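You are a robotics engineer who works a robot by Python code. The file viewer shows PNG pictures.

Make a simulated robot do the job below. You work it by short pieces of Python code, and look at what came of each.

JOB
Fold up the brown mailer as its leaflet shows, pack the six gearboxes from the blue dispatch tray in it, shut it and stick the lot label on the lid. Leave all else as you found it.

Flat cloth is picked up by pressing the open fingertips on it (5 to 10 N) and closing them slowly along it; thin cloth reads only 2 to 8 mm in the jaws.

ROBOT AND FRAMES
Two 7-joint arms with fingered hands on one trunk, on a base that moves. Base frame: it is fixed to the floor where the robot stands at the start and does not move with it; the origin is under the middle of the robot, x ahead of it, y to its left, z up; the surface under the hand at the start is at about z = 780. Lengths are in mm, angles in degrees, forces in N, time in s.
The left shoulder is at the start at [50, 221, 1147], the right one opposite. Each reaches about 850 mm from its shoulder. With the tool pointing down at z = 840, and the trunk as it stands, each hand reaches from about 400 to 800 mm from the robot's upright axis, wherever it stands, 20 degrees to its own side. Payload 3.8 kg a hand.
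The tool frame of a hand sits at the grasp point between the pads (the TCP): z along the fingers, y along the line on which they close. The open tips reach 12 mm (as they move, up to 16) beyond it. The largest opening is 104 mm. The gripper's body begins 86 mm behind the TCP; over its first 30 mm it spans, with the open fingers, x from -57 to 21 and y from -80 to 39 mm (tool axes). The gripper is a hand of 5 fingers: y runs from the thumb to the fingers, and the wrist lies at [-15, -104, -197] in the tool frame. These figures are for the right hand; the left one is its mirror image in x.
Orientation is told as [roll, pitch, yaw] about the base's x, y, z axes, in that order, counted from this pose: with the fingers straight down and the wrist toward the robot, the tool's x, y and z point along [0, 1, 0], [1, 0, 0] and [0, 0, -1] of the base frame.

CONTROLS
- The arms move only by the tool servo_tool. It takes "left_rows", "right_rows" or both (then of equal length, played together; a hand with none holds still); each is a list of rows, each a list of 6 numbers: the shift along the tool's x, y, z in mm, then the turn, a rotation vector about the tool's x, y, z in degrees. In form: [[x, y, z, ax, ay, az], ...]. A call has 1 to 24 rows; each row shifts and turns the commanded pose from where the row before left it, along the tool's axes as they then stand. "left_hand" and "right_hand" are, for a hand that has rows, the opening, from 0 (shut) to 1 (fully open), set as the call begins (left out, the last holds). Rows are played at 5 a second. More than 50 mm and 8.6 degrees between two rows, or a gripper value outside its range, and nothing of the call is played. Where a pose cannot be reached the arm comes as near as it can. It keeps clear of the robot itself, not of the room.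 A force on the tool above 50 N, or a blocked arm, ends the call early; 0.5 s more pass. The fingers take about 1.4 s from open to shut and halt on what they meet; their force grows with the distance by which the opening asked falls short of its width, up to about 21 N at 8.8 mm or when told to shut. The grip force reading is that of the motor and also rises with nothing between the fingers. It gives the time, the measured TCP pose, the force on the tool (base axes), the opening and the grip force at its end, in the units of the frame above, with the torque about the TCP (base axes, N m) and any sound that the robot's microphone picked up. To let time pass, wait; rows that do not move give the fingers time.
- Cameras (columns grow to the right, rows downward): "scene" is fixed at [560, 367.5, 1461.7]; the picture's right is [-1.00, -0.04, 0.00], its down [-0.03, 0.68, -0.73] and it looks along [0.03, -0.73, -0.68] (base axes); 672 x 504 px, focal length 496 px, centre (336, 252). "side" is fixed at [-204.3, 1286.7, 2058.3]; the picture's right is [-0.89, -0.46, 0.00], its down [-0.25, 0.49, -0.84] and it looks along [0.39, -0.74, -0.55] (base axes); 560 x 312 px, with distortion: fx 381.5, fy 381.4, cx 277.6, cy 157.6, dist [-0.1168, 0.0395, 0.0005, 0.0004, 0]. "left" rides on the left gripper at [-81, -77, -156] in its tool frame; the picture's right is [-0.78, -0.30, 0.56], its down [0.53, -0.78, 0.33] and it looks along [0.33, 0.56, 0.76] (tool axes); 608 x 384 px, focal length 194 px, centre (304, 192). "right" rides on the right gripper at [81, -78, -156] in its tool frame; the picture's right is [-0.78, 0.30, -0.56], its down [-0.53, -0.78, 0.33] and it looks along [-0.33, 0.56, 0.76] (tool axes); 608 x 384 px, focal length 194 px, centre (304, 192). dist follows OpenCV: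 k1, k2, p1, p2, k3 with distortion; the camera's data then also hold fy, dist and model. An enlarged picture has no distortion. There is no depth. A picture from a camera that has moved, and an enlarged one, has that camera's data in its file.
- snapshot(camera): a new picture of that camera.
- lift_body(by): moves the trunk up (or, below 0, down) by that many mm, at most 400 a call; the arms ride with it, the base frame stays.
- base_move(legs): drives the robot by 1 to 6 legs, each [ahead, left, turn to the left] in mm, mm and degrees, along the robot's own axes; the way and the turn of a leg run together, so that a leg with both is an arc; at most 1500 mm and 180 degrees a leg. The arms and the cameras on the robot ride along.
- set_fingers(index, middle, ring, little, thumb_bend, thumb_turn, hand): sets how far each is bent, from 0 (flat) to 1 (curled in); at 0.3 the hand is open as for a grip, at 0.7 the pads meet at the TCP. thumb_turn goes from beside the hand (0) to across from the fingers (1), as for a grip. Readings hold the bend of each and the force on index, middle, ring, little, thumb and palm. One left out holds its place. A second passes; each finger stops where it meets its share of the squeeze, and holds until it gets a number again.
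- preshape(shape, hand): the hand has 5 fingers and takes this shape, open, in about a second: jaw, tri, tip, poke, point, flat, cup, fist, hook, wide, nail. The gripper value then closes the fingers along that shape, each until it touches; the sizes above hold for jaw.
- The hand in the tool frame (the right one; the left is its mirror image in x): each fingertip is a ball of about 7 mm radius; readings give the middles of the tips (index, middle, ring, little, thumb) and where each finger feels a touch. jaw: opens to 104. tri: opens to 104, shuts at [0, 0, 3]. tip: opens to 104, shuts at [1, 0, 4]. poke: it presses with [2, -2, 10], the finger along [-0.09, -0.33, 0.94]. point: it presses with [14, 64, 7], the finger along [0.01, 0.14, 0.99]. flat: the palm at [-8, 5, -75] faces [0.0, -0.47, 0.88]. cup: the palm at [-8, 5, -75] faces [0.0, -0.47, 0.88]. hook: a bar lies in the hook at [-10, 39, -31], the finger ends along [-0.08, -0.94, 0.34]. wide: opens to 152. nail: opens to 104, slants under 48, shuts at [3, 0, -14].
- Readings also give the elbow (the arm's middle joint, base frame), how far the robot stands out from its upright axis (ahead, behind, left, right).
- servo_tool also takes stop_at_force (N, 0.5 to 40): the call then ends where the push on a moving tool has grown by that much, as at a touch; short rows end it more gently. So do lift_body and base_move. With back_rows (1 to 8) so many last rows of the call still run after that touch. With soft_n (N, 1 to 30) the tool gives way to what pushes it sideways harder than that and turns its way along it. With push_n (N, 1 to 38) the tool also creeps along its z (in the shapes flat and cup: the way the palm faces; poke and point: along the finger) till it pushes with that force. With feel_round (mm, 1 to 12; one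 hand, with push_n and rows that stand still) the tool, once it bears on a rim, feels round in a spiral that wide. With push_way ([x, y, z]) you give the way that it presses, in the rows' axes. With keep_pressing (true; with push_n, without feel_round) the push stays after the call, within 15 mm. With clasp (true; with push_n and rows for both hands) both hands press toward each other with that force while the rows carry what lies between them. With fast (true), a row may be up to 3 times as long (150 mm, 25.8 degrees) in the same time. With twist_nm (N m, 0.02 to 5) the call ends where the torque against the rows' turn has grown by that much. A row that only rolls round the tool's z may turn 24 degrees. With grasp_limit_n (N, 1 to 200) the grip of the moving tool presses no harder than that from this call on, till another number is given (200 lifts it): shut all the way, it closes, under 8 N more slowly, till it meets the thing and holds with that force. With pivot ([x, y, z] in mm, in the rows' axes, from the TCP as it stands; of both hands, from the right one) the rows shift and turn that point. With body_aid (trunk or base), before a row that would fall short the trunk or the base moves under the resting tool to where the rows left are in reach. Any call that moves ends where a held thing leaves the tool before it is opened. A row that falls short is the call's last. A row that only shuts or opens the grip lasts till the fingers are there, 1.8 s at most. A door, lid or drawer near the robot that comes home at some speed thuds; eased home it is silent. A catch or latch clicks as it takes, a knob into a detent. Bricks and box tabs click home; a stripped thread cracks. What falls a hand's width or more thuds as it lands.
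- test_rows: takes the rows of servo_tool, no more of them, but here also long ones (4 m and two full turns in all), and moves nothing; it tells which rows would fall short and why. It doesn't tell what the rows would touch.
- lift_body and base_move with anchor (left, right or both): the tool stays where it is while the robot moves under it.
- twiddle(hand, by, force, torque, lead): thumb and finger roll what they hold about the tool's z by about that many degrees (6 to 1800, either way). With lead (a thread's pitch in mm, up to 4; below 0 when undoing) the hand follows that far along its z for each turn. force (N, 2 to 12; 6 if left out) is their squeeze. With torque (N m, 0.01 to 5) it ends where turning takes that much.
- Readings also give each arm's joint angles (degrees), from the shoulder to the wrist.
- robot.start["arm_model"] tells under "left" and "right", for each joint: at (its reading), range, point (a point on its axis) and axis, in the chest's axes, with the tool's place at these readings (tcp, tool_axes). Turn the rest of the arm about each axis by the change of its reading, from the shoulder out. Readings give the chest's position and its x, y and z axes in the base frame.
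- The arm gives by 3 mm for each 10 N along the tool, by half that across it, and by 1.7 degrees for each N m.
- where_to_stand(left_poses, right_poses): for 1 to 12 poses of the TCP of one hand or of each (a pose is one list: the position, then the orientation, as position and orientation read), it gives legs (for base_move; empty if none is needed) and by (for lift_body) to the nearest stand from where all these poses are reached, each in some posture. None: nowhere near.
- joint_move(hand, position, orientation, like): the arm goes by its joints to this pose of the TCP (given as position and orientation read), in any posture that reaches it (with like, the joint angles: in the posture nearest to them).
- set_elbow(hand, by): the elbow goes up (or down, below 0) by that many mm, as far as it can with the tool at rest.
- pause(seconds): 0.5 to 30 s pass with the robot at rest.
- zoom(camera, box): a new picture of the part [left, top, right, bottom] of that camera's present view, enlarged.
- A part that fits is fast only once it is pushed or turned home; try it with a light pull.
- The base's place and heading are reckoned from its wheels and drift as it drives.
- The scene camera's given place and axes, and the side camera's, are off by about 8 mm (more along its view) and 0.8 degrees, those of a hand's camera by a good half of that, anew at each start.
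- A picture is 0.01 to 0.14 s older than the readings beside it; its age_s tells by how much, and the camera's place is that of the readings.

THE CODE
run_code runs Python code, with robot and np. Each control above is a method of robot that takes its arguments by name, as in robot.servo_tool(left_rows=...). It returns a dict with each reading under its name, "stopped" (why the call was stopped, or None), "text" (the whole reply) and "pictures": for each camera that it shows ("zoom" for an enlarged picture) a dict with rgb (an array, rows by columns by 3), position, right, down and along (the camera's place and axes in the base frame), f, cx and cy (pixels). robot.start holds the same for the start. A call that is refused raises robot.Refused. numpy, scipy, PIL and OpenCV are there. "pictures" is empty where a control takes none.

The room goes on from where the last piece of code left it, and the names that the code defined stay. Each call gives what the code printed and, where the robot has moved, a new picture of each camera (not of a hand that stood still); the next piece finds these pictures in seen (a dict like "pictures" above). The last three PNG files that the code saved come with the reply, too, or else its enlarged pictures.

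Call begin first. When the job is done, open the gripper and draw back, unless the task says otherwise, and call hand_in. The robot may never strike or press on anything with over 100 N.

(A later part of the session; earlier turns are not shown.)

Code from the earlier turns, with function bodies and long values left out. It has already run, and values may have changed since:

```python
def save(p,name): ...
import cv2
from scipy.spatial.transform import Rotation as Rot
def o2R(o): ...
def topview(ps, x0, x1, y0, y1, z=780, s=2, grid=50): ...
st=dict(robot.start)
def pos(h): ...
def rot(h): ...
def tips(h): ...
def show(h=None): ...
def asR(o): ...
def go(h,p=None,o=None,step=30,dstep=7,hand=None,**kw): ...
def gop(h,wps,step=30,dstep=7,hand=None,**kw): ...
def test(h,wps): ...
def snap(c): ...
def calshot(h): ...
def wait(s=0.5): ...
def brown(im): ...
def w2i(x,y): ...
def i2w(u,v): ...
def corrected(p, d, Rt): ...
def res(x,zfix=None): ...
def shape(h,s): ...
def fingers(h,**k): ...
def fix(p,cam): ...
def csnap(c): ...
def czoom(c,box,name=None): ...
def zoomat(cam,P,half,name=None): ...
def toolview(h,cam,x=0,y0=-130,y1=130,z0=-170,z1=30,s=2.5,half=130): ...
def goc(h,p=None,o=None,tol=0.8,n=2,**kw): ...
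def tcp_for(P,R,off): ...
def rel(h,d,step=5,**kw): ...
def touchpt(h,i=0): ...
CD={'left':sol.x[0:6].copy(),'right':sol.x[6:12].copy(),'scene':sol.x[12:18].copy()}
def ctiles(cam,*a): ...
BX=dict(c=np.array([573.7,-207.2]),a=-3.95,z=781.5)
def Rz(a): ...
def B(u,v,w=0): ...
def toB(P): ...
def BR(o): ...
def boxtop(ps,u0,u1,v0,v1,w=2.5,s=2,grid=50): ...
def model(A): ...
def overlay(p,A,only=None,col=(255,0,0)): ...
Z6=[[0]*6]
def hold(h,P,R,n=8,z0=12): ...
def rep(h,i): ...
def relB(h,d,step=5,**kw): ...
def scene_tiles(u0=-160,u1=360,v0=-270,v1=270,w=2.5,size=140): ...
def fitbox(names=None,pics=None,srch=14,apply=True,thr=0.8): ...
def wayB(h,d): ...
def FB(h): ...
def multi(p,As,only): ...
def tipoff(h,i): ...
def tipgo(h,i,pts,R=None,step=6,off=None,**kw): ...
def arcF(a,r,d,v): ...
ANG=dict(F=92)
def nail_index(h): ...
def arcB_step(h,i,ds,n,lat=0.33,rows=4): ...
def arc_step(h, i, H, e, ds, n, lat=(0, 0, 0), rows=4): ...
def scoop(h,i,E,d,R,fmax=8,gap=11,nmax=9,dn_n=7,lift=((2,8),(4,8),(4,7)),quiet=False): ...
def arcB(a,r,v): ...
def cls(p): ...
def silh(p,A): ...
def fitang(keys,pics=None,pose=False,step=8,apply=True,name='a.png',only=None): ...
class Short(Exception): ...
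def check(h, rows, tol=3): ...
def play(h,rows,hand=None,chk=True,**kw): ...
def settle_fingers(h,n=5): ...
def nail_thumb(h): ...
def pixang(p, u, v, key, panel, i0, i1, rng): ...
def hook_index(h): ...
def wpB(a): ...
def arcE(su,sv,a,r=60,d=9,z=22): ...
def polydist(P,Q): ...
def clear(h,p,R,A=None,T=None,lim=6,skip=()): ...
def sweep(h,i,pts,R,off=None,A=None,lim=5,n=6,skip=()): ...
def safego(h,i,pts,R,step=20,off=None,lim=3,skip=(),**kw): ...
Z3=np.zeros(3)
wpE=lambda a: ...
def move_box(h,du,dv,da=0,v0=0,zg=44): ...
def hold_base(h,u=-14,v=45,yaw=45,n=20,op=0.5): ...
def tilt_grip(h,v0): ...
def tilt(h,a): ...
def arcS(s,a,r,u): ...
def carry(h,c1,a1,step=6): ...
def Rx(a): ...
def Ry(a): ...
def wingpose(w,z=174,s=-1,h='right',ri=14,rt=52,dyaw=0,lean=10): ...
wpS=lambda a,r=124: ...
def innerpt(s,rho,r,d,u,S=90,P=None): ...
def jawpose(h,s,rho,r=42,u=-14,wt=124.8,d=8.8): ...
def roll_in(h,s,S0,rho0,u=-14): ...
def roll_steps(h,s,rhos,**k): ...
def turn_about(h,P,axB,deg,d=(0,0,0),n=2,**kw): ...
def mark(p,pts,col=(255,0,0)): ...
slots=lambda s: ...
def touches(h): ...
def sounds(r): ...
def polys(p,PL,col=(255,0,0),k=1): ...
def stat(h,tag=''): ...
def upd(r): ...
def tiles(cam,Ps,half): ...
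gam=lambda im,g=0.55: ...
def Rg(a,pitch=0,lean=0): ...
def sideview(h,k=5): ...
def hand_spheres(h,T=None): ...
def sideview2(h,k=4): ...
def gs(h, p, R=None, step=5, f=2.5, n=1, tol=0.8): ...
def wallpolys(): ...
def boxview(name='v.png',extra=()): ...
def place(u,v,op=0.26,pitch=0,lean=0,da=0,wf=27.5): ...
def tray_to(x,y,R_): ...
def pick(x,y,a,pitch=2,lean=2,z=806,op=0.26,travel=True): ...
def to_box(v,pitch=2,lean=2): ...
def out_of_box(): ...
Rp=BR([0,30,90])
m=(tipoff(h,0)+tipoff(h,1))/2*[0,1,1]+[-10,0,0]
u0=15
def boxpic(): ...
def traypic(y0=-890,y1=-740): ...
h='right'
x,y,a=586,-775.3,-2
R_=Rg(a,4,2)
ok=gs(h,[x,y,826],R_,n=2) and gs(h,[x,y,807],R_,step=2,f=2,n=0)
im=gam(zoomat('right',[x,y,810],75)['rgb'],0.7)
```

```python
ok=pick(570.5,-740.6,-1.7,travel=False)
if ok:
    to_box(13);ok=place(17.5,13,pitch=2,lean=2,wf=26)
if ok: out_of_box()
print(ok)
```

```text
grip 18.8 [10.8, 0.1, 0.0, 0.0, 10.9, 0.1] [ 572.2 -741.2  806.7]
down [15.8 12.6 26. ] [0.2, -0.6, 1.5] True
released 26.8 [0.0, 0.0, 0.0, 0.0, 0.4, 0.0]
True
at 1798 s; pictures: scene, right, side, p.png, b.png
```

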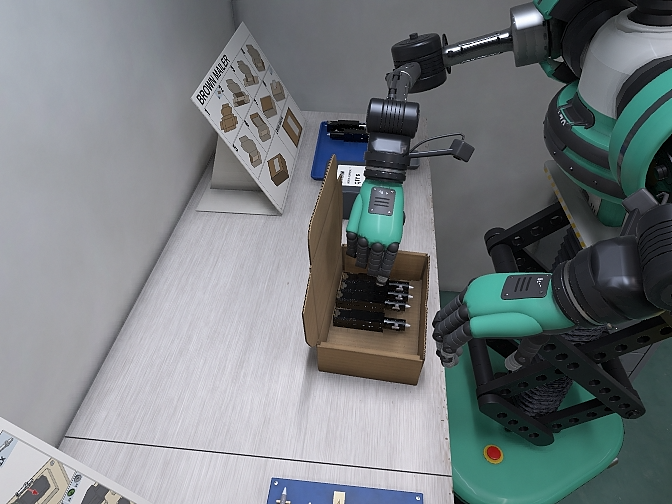

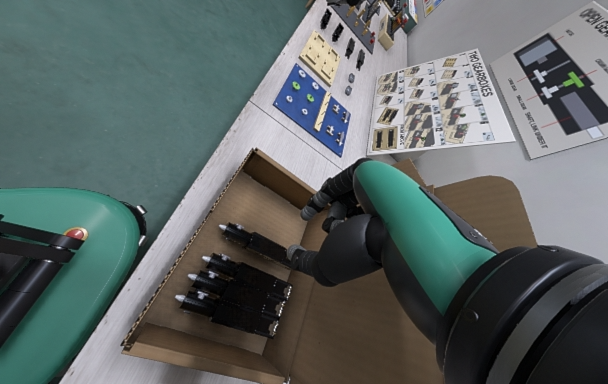

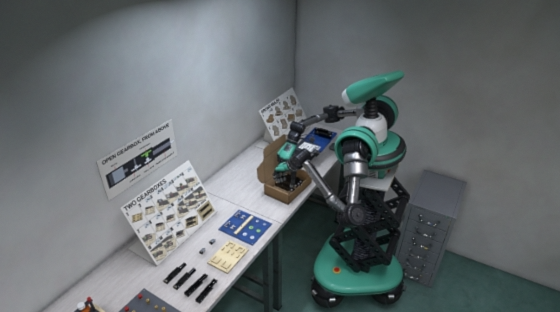

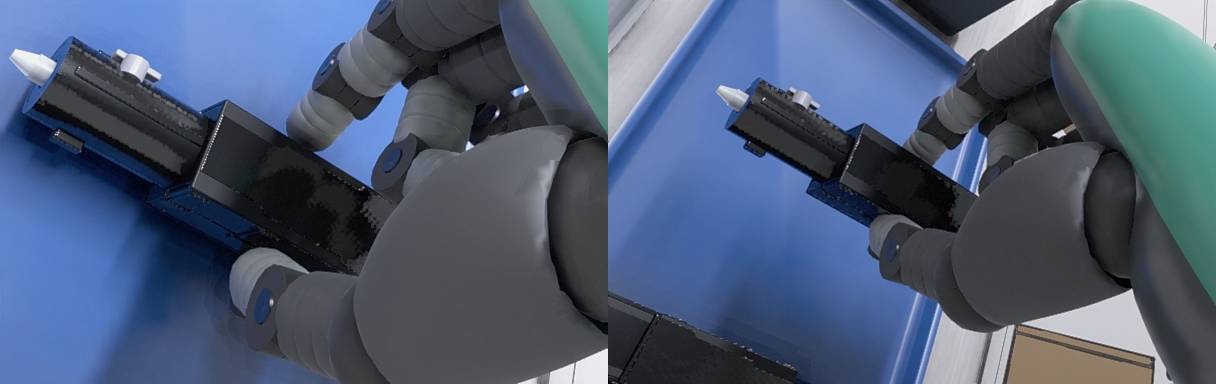

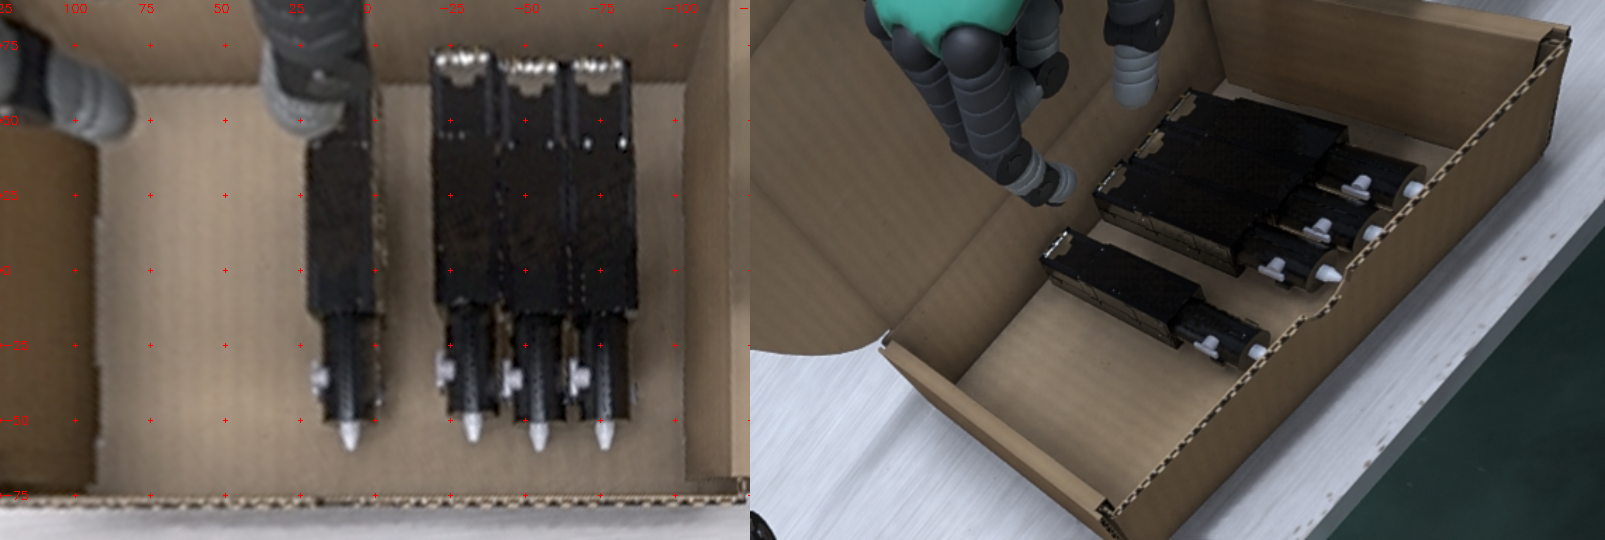

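```python
h='right'
def push_row(v0,v1,u0=17,pitch=30):
    relB(h,[-10,0,10],15)
    shape(h,'jaw');settle_fingers(h);play(h,Z6*3,hand=0.55,grasp_limit_n=200)
    Rp=BR([0,pitch,90]);m=(tipoff(h,0)+tipoff(h,1))/2*[0,1,1]+[-10,0,0]
    b=sweep(h,1,[(u0-10,v0,110),(u0,v0,16),(u0,v1,16)],Rp,m,lim=3,skip=('base','table'))
    if b: print(b);return False
    safego(h,1,[(u0-10,v0,110)],Rp,15,m)
    goc(h,tcp_for(B(u0-4,v0,85),Rp,m),Rp,n=1,step=10)
    ok=gs(h,tcp_for(B(u0,v0,16),Rp,m),Rp)
    if ok: gs(h,tcp_for(B(u0,v1,16),Rp,m),Rp,step=3,f=3,n=0);rep(h,0)
    relB(h,[0,6,3],4);relB(h,[-8,0,95],15);go(h,B(-5,30,140),BR([0,0,90]));boxpic()
    shape(h,'tip');settle_fingers(h);play(h,Z6*3,hand=0.26)
    return ok
ok=push_row(38,10.5)
if ok: ok=pick(546,-811.3,-3,pitch=2,lean=0)
print(ok,st['right_elbow'])
```

```text
r tip [ 2.1  9.9 17.5] touch None F [-0.4 -0.3  0.4] ff [0.1, 0.1, 0.2, 0.0, 0.1, 0.0] 
grip 18.4 [10.6, 0.0, 0.0, 0.1, 10.6, 0.1] [ 546.8 -811.   807. ]
True [236.5, -860.8, 1131.4]
at 1839 s; pictures: scene, right, side, b.png, p.png
```

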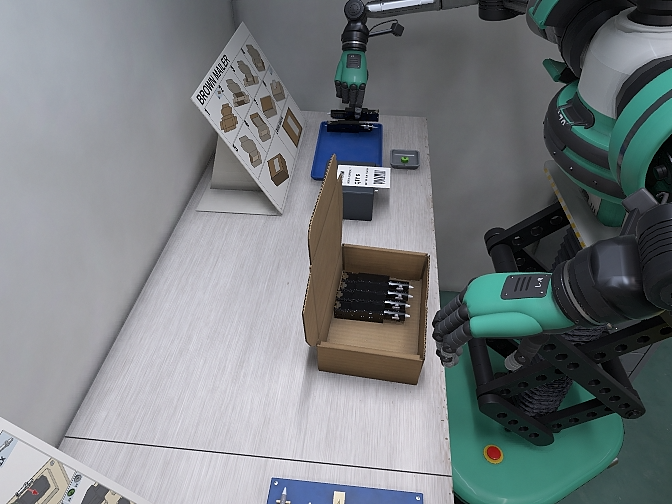

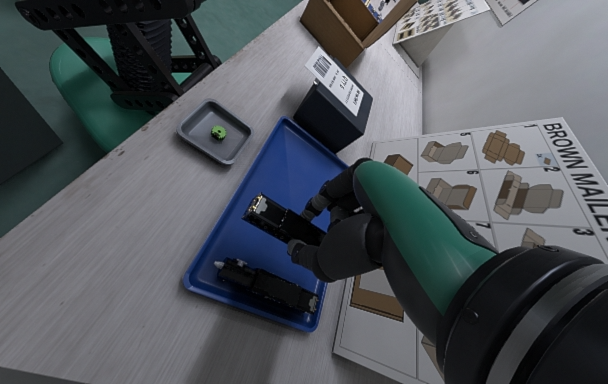

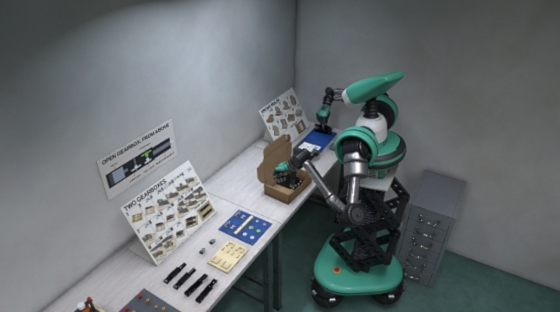

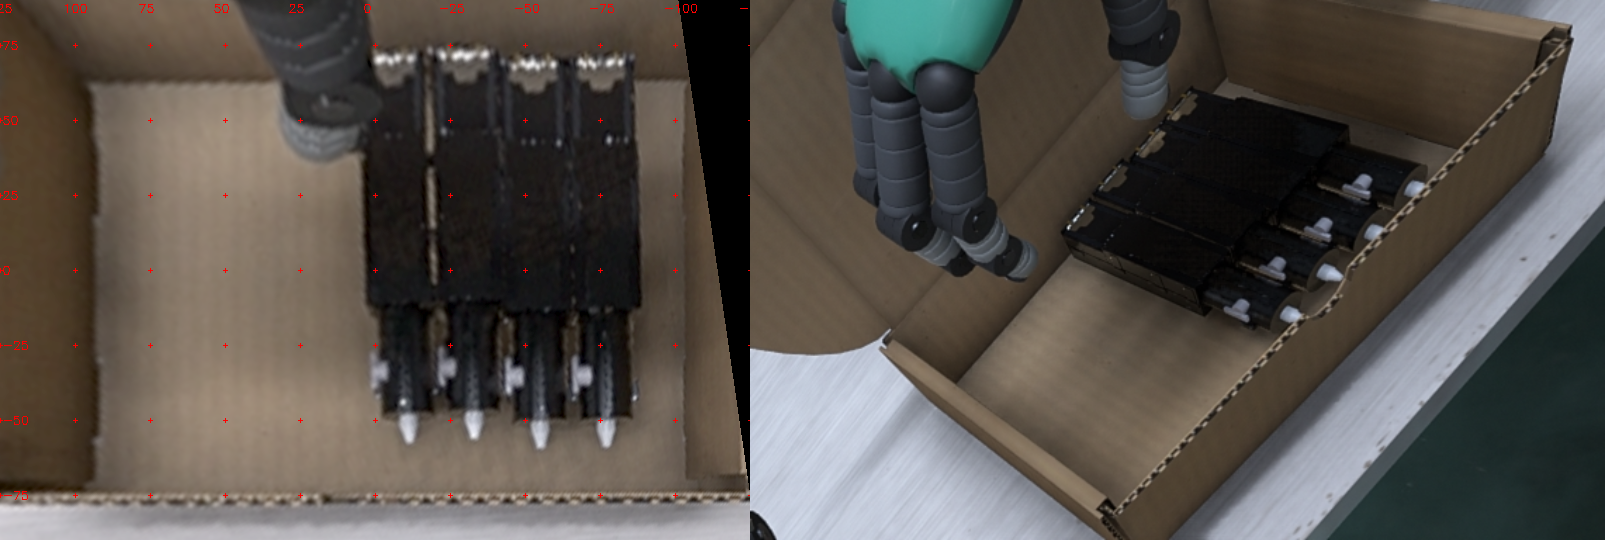

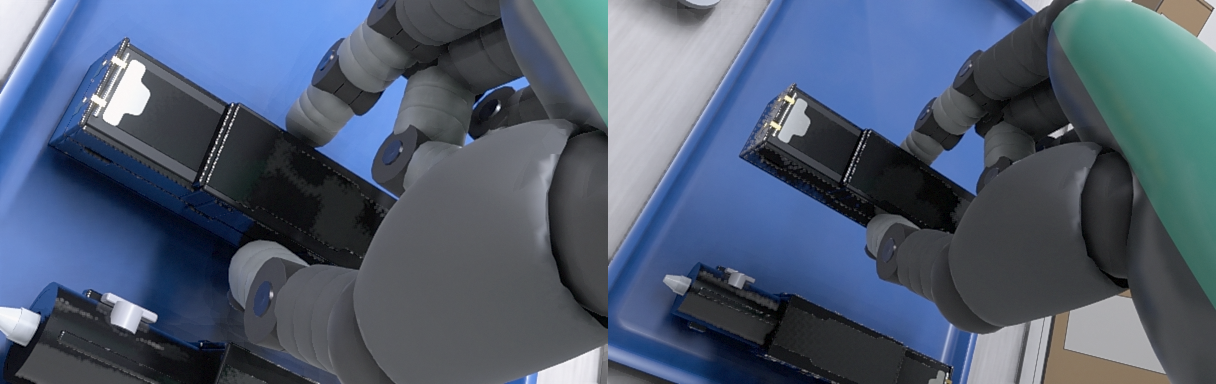

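```python
h='right';Rb=Rz(BX['a'])@o2R([0,2,90]);p=pos(h)
gop(h,[([p[0],p[1]+20,935],rot(h)),([535,-620,935],rot(h)),(B(-25,-220,155),Rb),(B(-22,35,150),Rb)],25)
ok=place(-3,35.5,pitch=2,lean=0,wf=26)
if ok:
    out_of_box()
print(ok)
```

```text
down [-3.6 35.1 25.4] [0.6, -0.6, -1.2] True
released 25.1 [0.0, 0.1, 0.0, 0.0, 0.5, 0.1]
True
at 1861 s; pictures: scene, right, side, b.png
```

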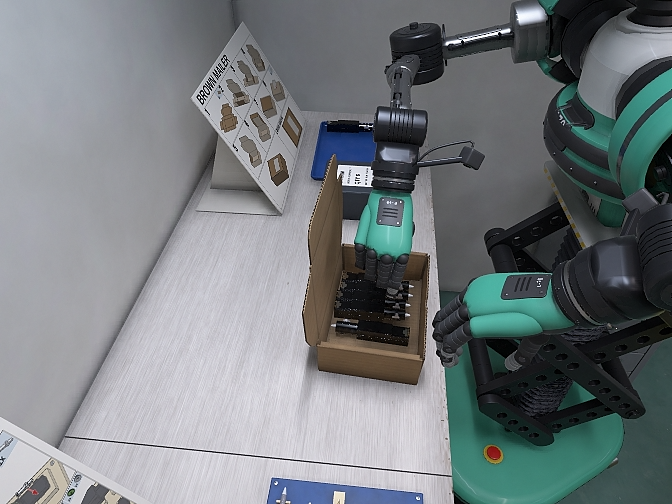

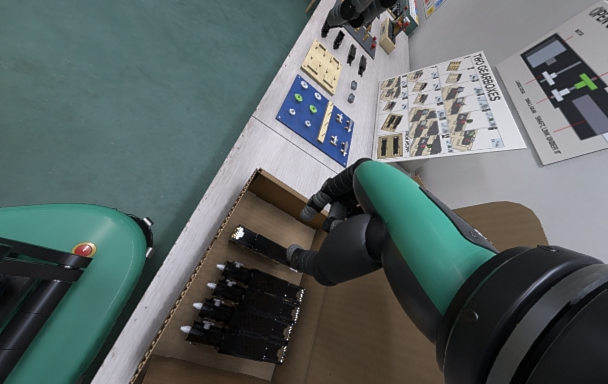

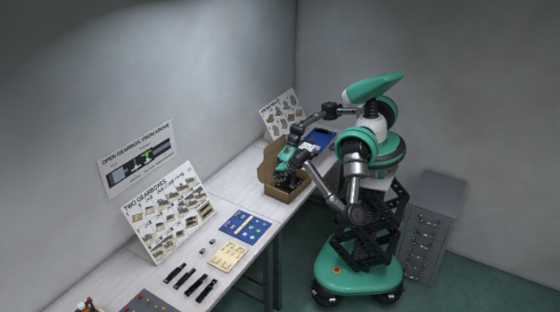

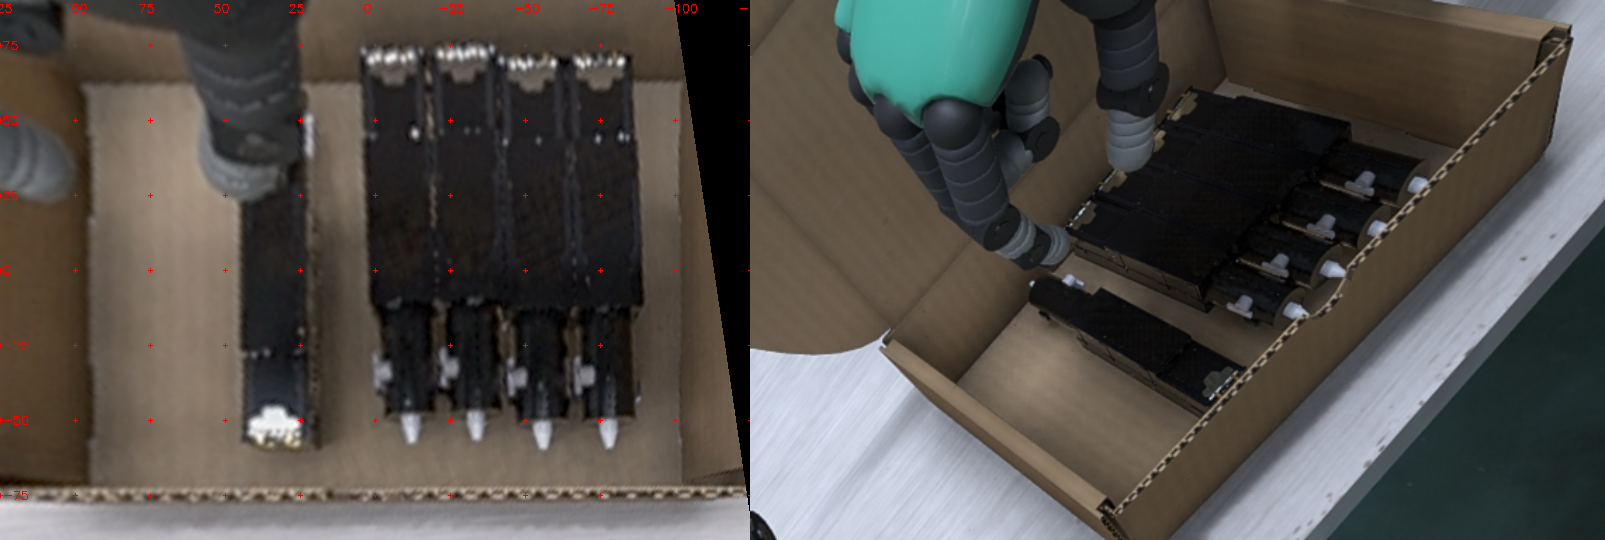

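```python
h='right'
ok=push_row(58,33.5,u0=0,pitch=27)
R_=Rg(-2.5,8,2);tray_to(600,-760,R_);go(h,[605,-800,870],R_);wait(0.5)
z=[zoomat('right',[570,-855,808],100),csnap('right')]
save(gam(topview(z,480,645,-910,-810,810.5,5,10),0.6),'a.png');print(z[0]['position'],st['right_elbow'],st['stands out'])
```

```text
r tip [-16.9  33.4  16. ] touch None F [-0.   0.1 -0.1] ff [0.0, 0.2, 0.1, 0.1, 0.0, 0.0] 
[ 513.6 -846.9 1032.1] [285.8, -844.1, 1120.9] [558.0, 367.0, 504.0, 566.0]
at 1890 s; pictures: scene, right, side, b.png, a.png
```

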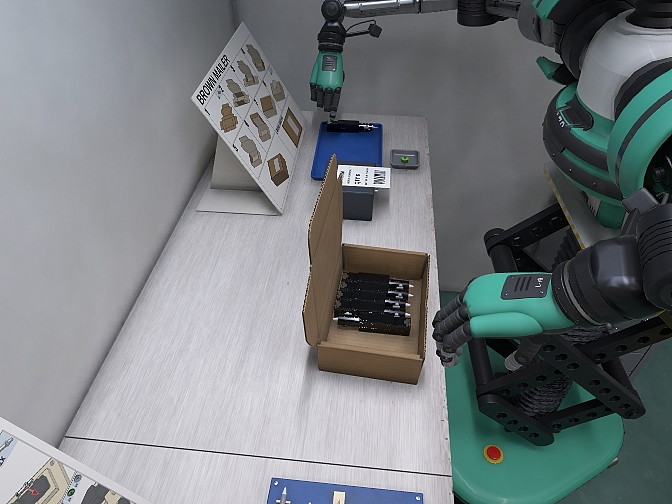

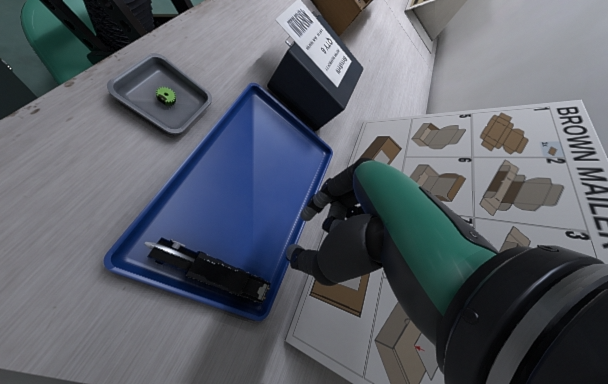

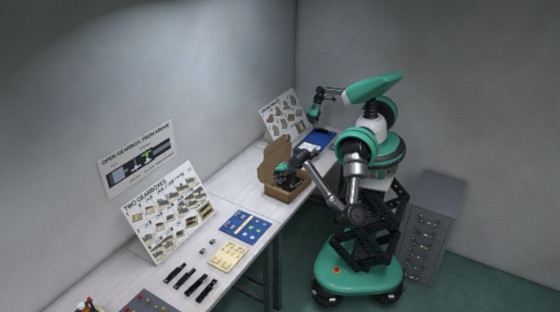

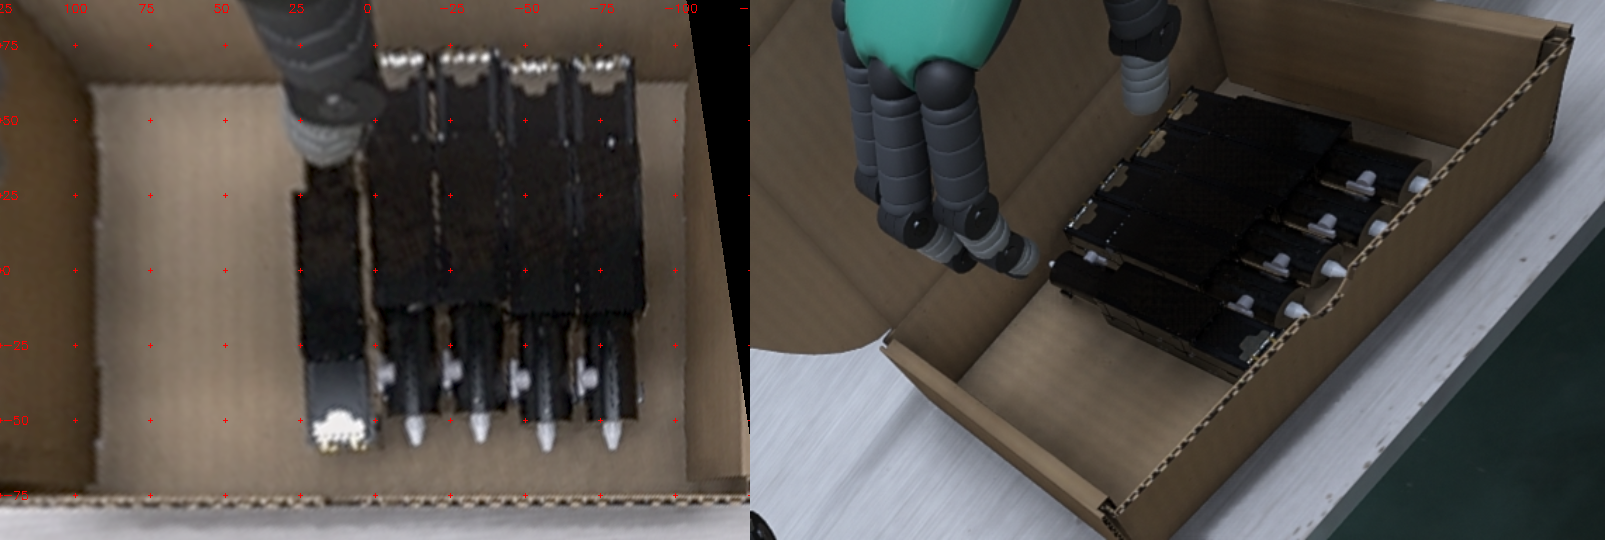

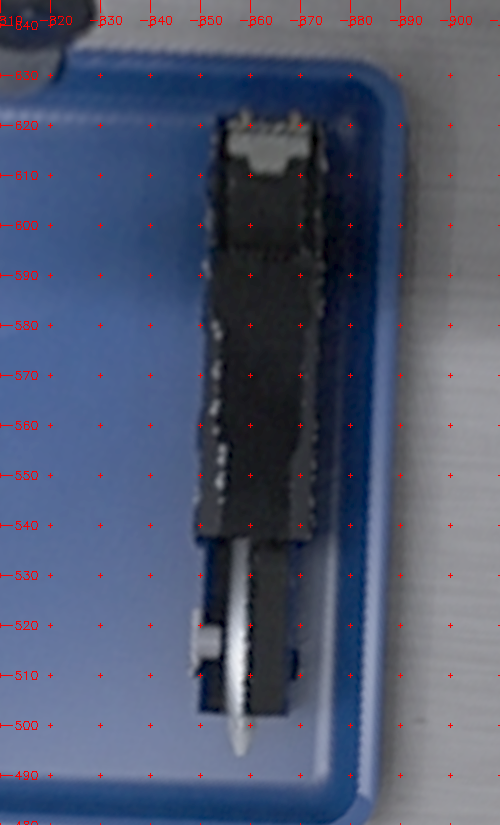

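```python
h='right';x,y,a=567,-861.7,-1.8;R_=Rg(a,8,2)
ok=gs(h,[x,y,870],R_,step=10,f=4) and gs(h,[x,y,826],R_,n=2) and gs(h,[x,y,806],R_,step=2,f=2,n=0);print(ok,tips(h)[[0,4]],st['stands out'])
im=gam(zoomat('right',[x,y,810],75)['rgb'],0.7);save(im,'a.png')
if ok:
    play(h,Z6*4,hand=0.0,grasp_limit_n=12);print('grip',st[h+'_width'],st[h+'_finger forces'],pos(h))
    p0=pos(h);gs(h,p0+[0,5,6],R_,n=0);gs(h,p0+[0,100,6],R_,n=0);r=rel(h,[0,0,-10],1,stop_at_force=2);print(r['stopped']is not None,pos(h)-p0);p1=pos(h)
    play(h,Z6*3,hand=0.27);rel(h,[0,0,25],5);go(h,[606,-720,870],Rg(-2.5,2,2));wait(0.5)
    z=[zoomat('right',[570,-762,808],100),csnap('right')]
    save(gam(topview(z,480,645,-810,-710,810.5,5,10),0.6),'b.png')
```

```text
go right err 4.1 None
True [[ 567.6 -840.8  800.6]
 [ 566.3 -881.8  807.9]] [518.0, 367.0, 503.0, 632.0]
grip 16.5 [11.5, 0.0, 0.1, 0.0, 11.6, 0.0] [ 567.3 -859.2  807.5]
True [ 0.5 98.9  0.3]
at 1914 s; pictures: scene, right, side, a.png, b.png
```

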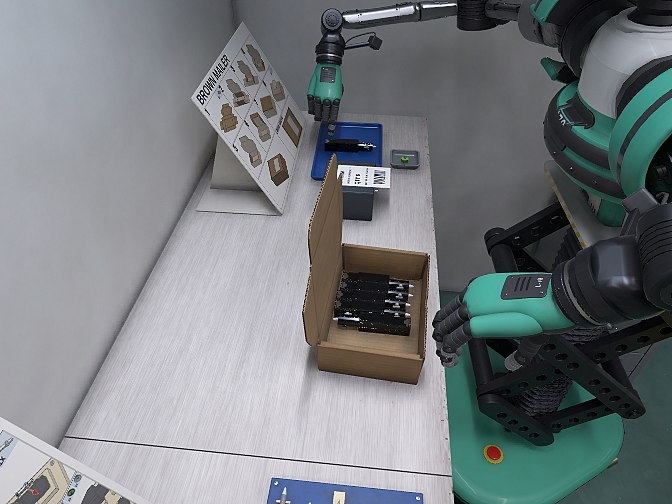

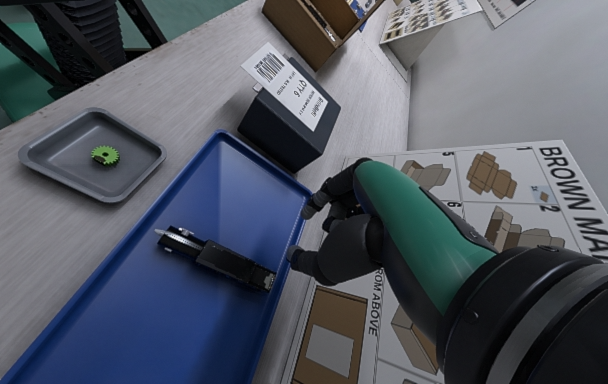

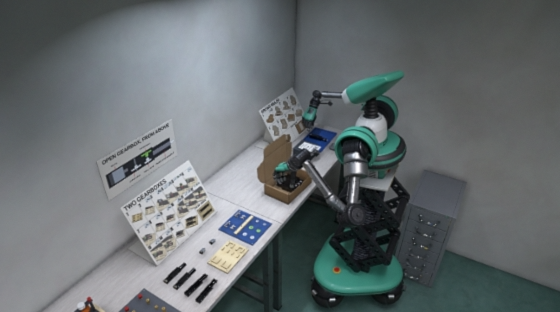

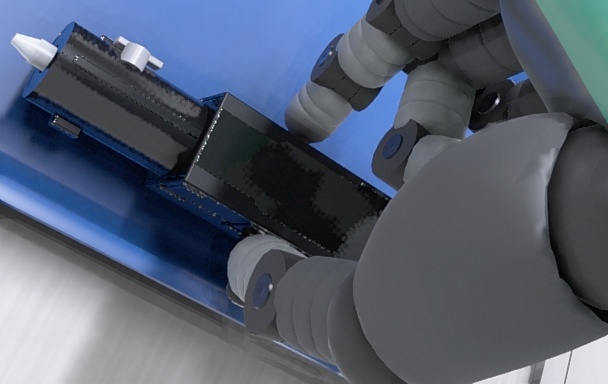

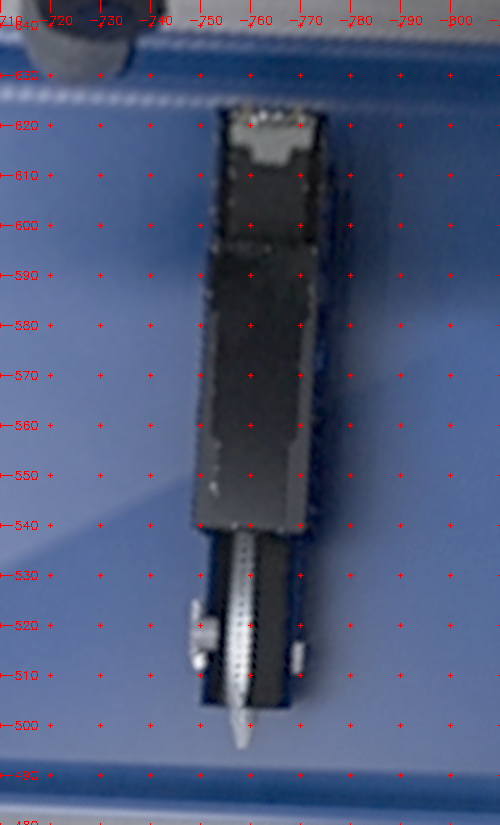

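```python
ok=pick(567.5,-761.3,-3,pitch=0,lean=2,travel=False)
if ok:
    to_box(57,pitch=0);ok=place(17,57.5,pitch=0,lean=2,wf=26)
if ok: out_of_box()
print(ok)
```

```text
grip 14.4 [13.1, 0.1, 0.0, 0.0, 13.1, 0.0] [ 568.  -763.1  805.8]
False
at 1925 s; pictures: scene, right, side, 2688_zoom.png
```

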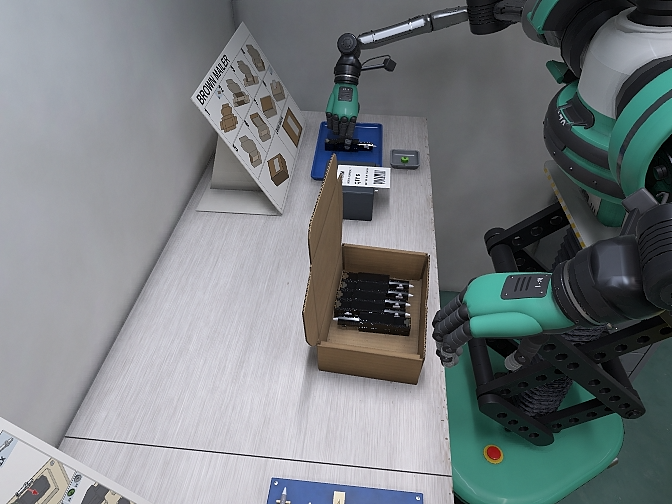

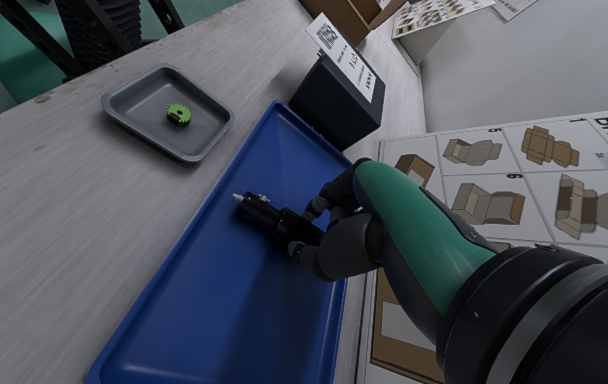

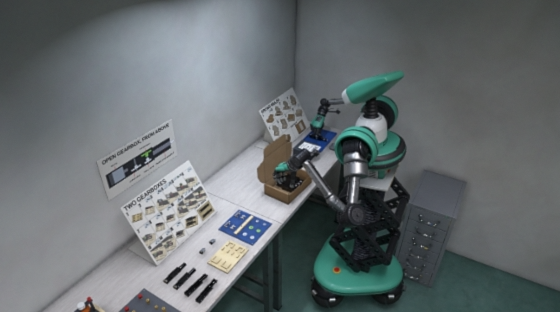

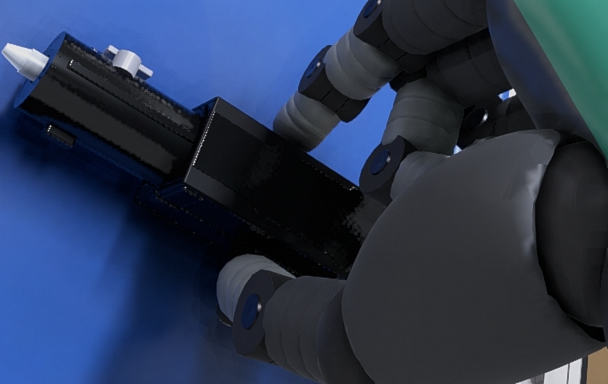

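```python
wait(0.5);show(h);print(st['right_fingertips'],st.get('right_touch'),st['right_gripper_force'])
a_=gam(zoomat('right',pos(h),75)['rgb'],0.6)
rel(h,[0,0,12],3);wait(1);show(h);print(st.get('right_touch'))
save(np.vstack([a_,gam(zoomat('right',pos(h),75)['rgb'],0.6)]),'a.png');save(zoomat('scene',pos(h),56),'b.png')
```

```text
R p [ 568.  -763.1  805.8] o [-2.  -0.3 86.9] F [-0.2  0.   0. ] w 14.4 ff [13.1, 0.0, 0.0, 0.0, 13.0, 0.1] t 1925.1 
[[0.7, 15.1, 3.6], [-8.0, -2.3, -58.2], [-24.4, -5.4, -65.6], [-36.6, -4.7, -71.2], [0.3, -17.9, 3.7]] [[0.5, 9.7, 5.0], None, None, None, [-0.4, -13.1, 3.7]] 11.8
R p [ 567.3 -762.2  817.4] o [-2.  -0.3 86.9] F [-0.9  0.7 -0.1] w 14.4 ff [13.1, 0.0, 0.0, 0.0, 13.0, 0.0] t 1927.3 
[[0.1, 8.8, 4.0], None, None, None, [-0.1, -14.0, 2.9]]
at 1927 s; pictures: scene, right, side, a.png, b.png
```

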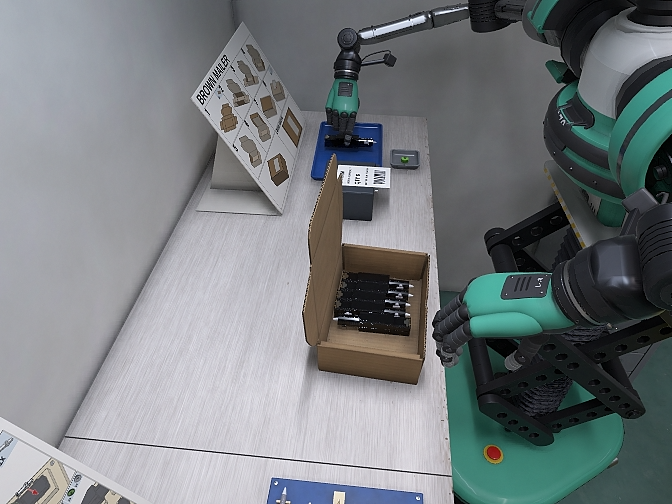

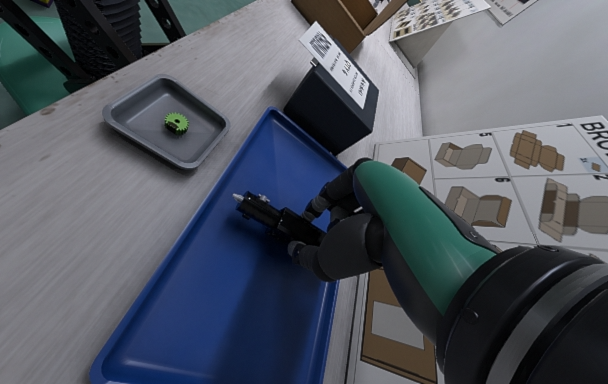

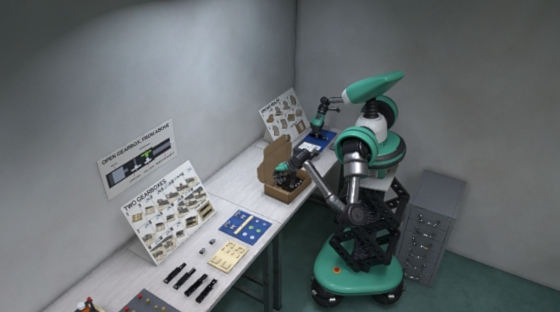

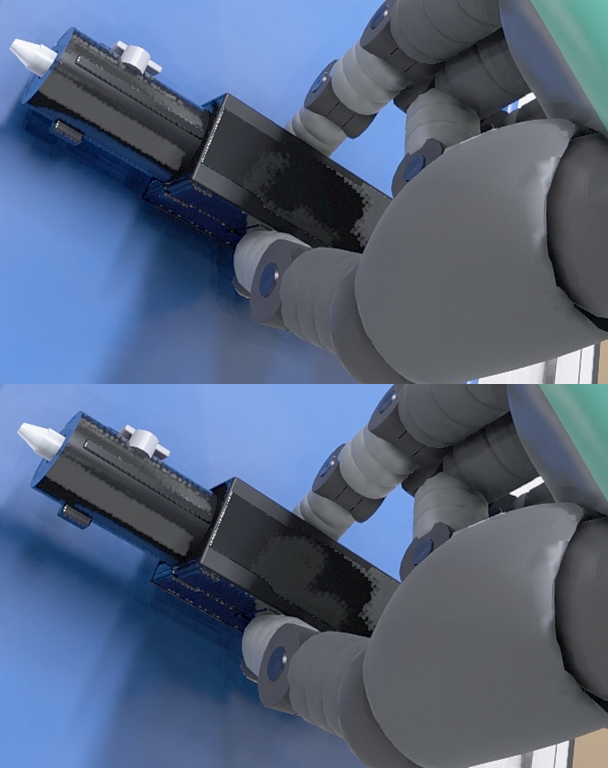

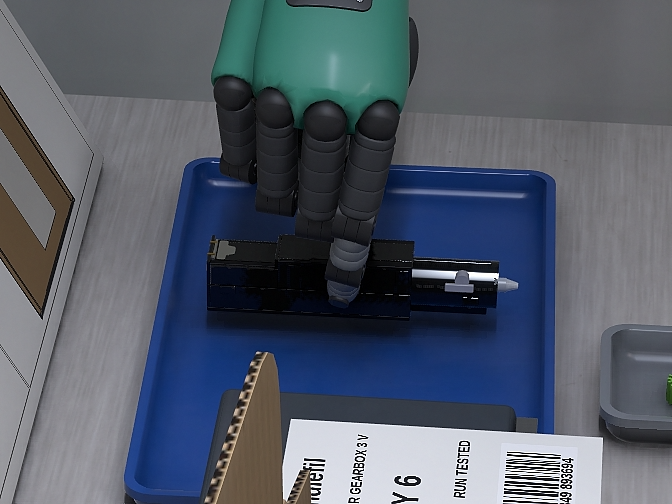

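```python
rel(h,[0,0,45],8)
to_box(57,pitch=0);ok=place(16.5,58.5,pitch=0,lean=2,wf=25)
if ok: out_of_box()
print(ok)
```

```text
go right err 4.3 None
down [16.1 57.5 23.7] [0.0, -1.2, 0.6] True
released 30.0 [0.0, 0.1, 0.1, 0.0, 0.7, 0.1]
True
at 1951 s; pictures: scene, right, side, b.png
```

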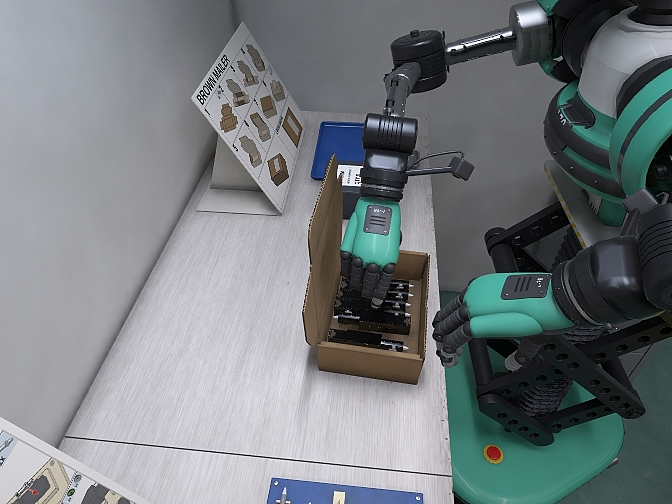

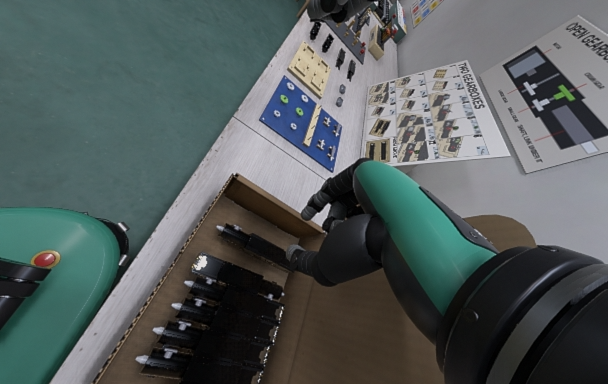

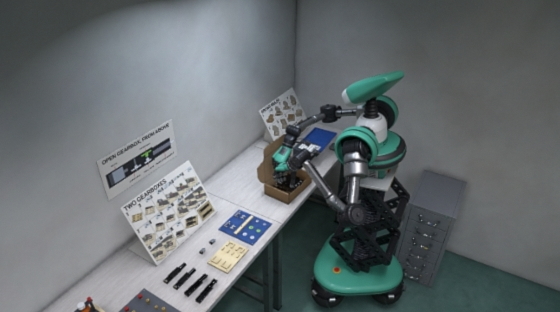

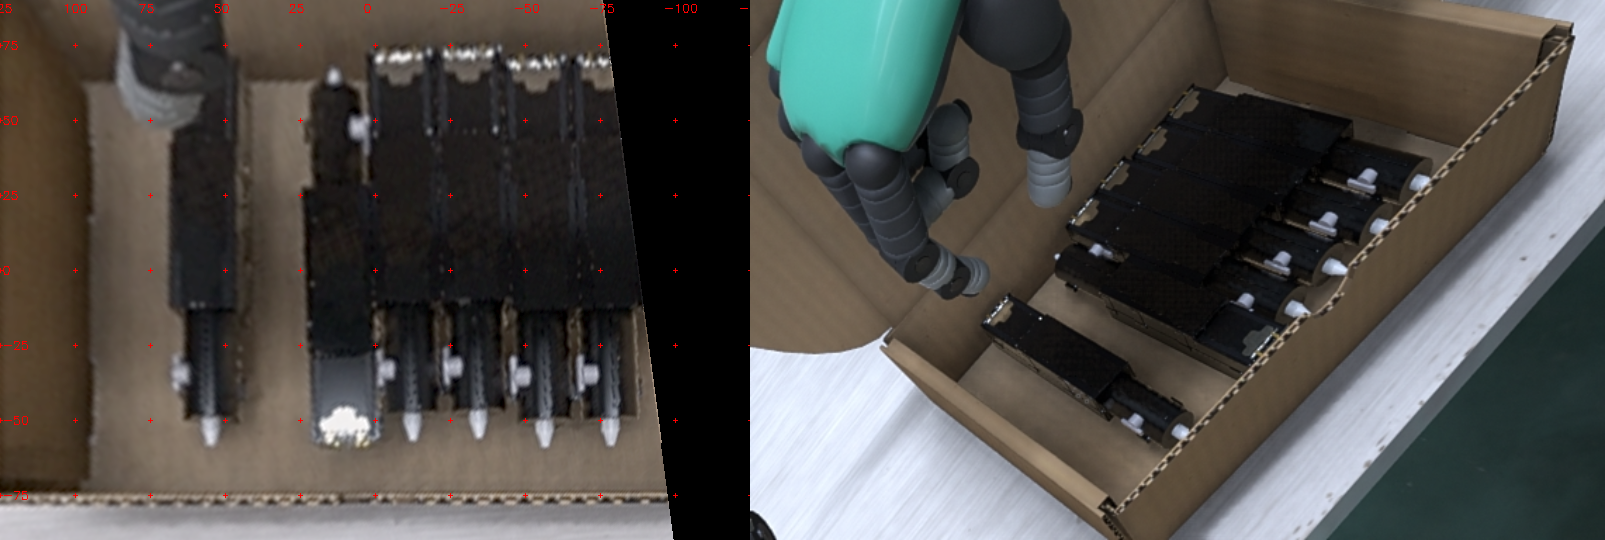

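```python
h='right'
safego(h,0,[(-20,-60,150),(-10,-220,200)],BR([0,0,90]),25,Z3)
play(h,Z6*3,hand=0.26,grasp_limit_n=200)
def hold_wall(h,u=-30,n=18):
    s=1 if h=='left' else -1;R_=BR([0,0,-90*s])@Rot.from_rotvec(np.radians([0,0,0])).as_matrix()
    play(h,Z6*3,hand=0.3);m=(tipoff(h,0)+tipoff(h,1))/2;vv=s*111.5 if s>0 else -113
    safego(h,0,[(u-10,vv+s*10,130),(u,vv,100)],R_,20,m)
    goc(h,tcp_for(B(u,vv,92),R_,m),R_,n=2)
    rel(h,[0,0,-18],1.5,stop_at_force=2)
    play(h,Z6*6,push_n=n,keep_pressing=True);show(h);print(toB(tips(h))[:2])
hold_wall('left')
fitang(['B','L','T','Wr','Wl'],[zoomat('scene',B(60,0,130),200),csnap('right'),csnap('left')],pose=False,step=2,name=None)
save(np.hstack([overlay(zoomat('scene',B(60,0,130),200),ANG)[:384],overlay(csnap('right'),ANG),overlay(csnap('left'),ANG)]),'a.png')
```

```text
L p [492.2 -66.6 860.4] o [  0.1  -0.4 -98.6] F [-0.8 -0.1 19.2] w 31.7 ff [17.0, 2.1, 0.1, 0.0, 0.0, 0.1] t 1965.6 
[[-38.9 110.1  77.3]
 [-20.3 108.3  76.8]]
fitang {'B': 85.4, 'L': 2.6, 'T': -0.9, 'Wr': -6.2, 'Wl': 2.0} [ 505.4 -201.6] -8.18 cost 8447
at 1966 s; pictures: scene, right, left, side, a.png
```

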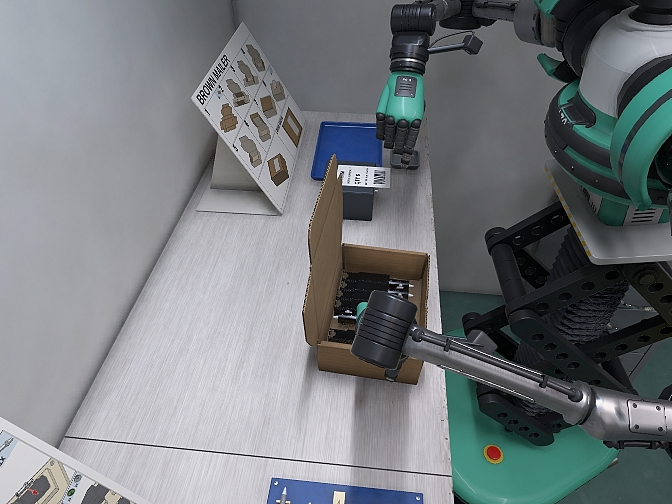

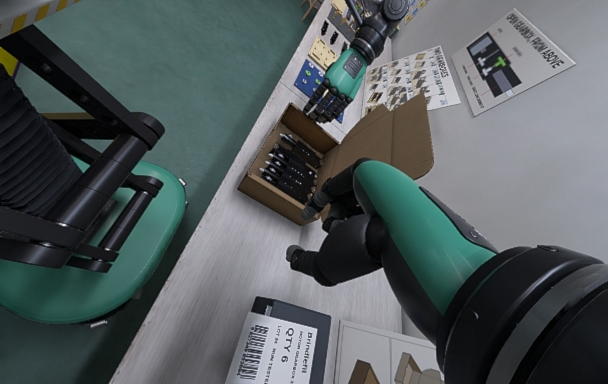

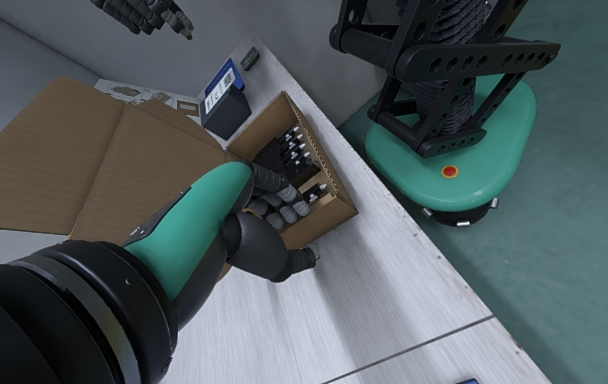

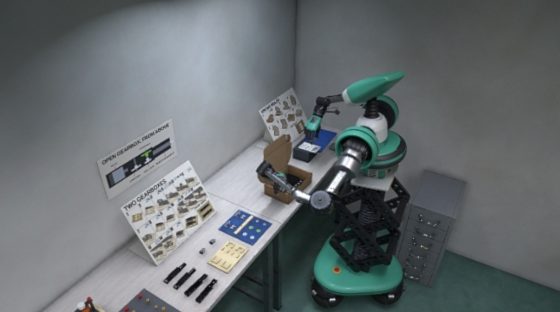

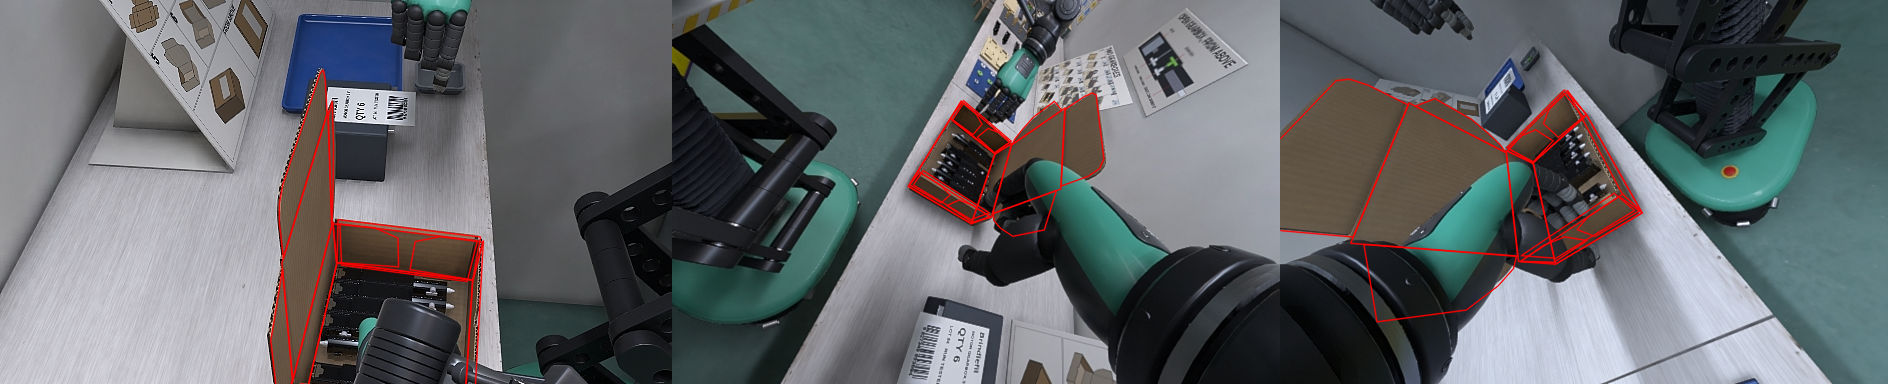

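```python
CD['scene']=np.array([1.6-2.2+3,-17.2-2.6,-5.2,0,0.3,-0.4-0.3])
zs=[zoomat('scene',B(u,v,50),40) for u,v in((-60,-110),(60,-110),(60,112),(-70,112))]
save(np.vstack([np.hstack([polys(z,wallpolys()) for z in zz]) for zz in(zs[1::-1],zs[2:])]),'a.png')
```

```text
at 1966 s; pictures: a.png
```

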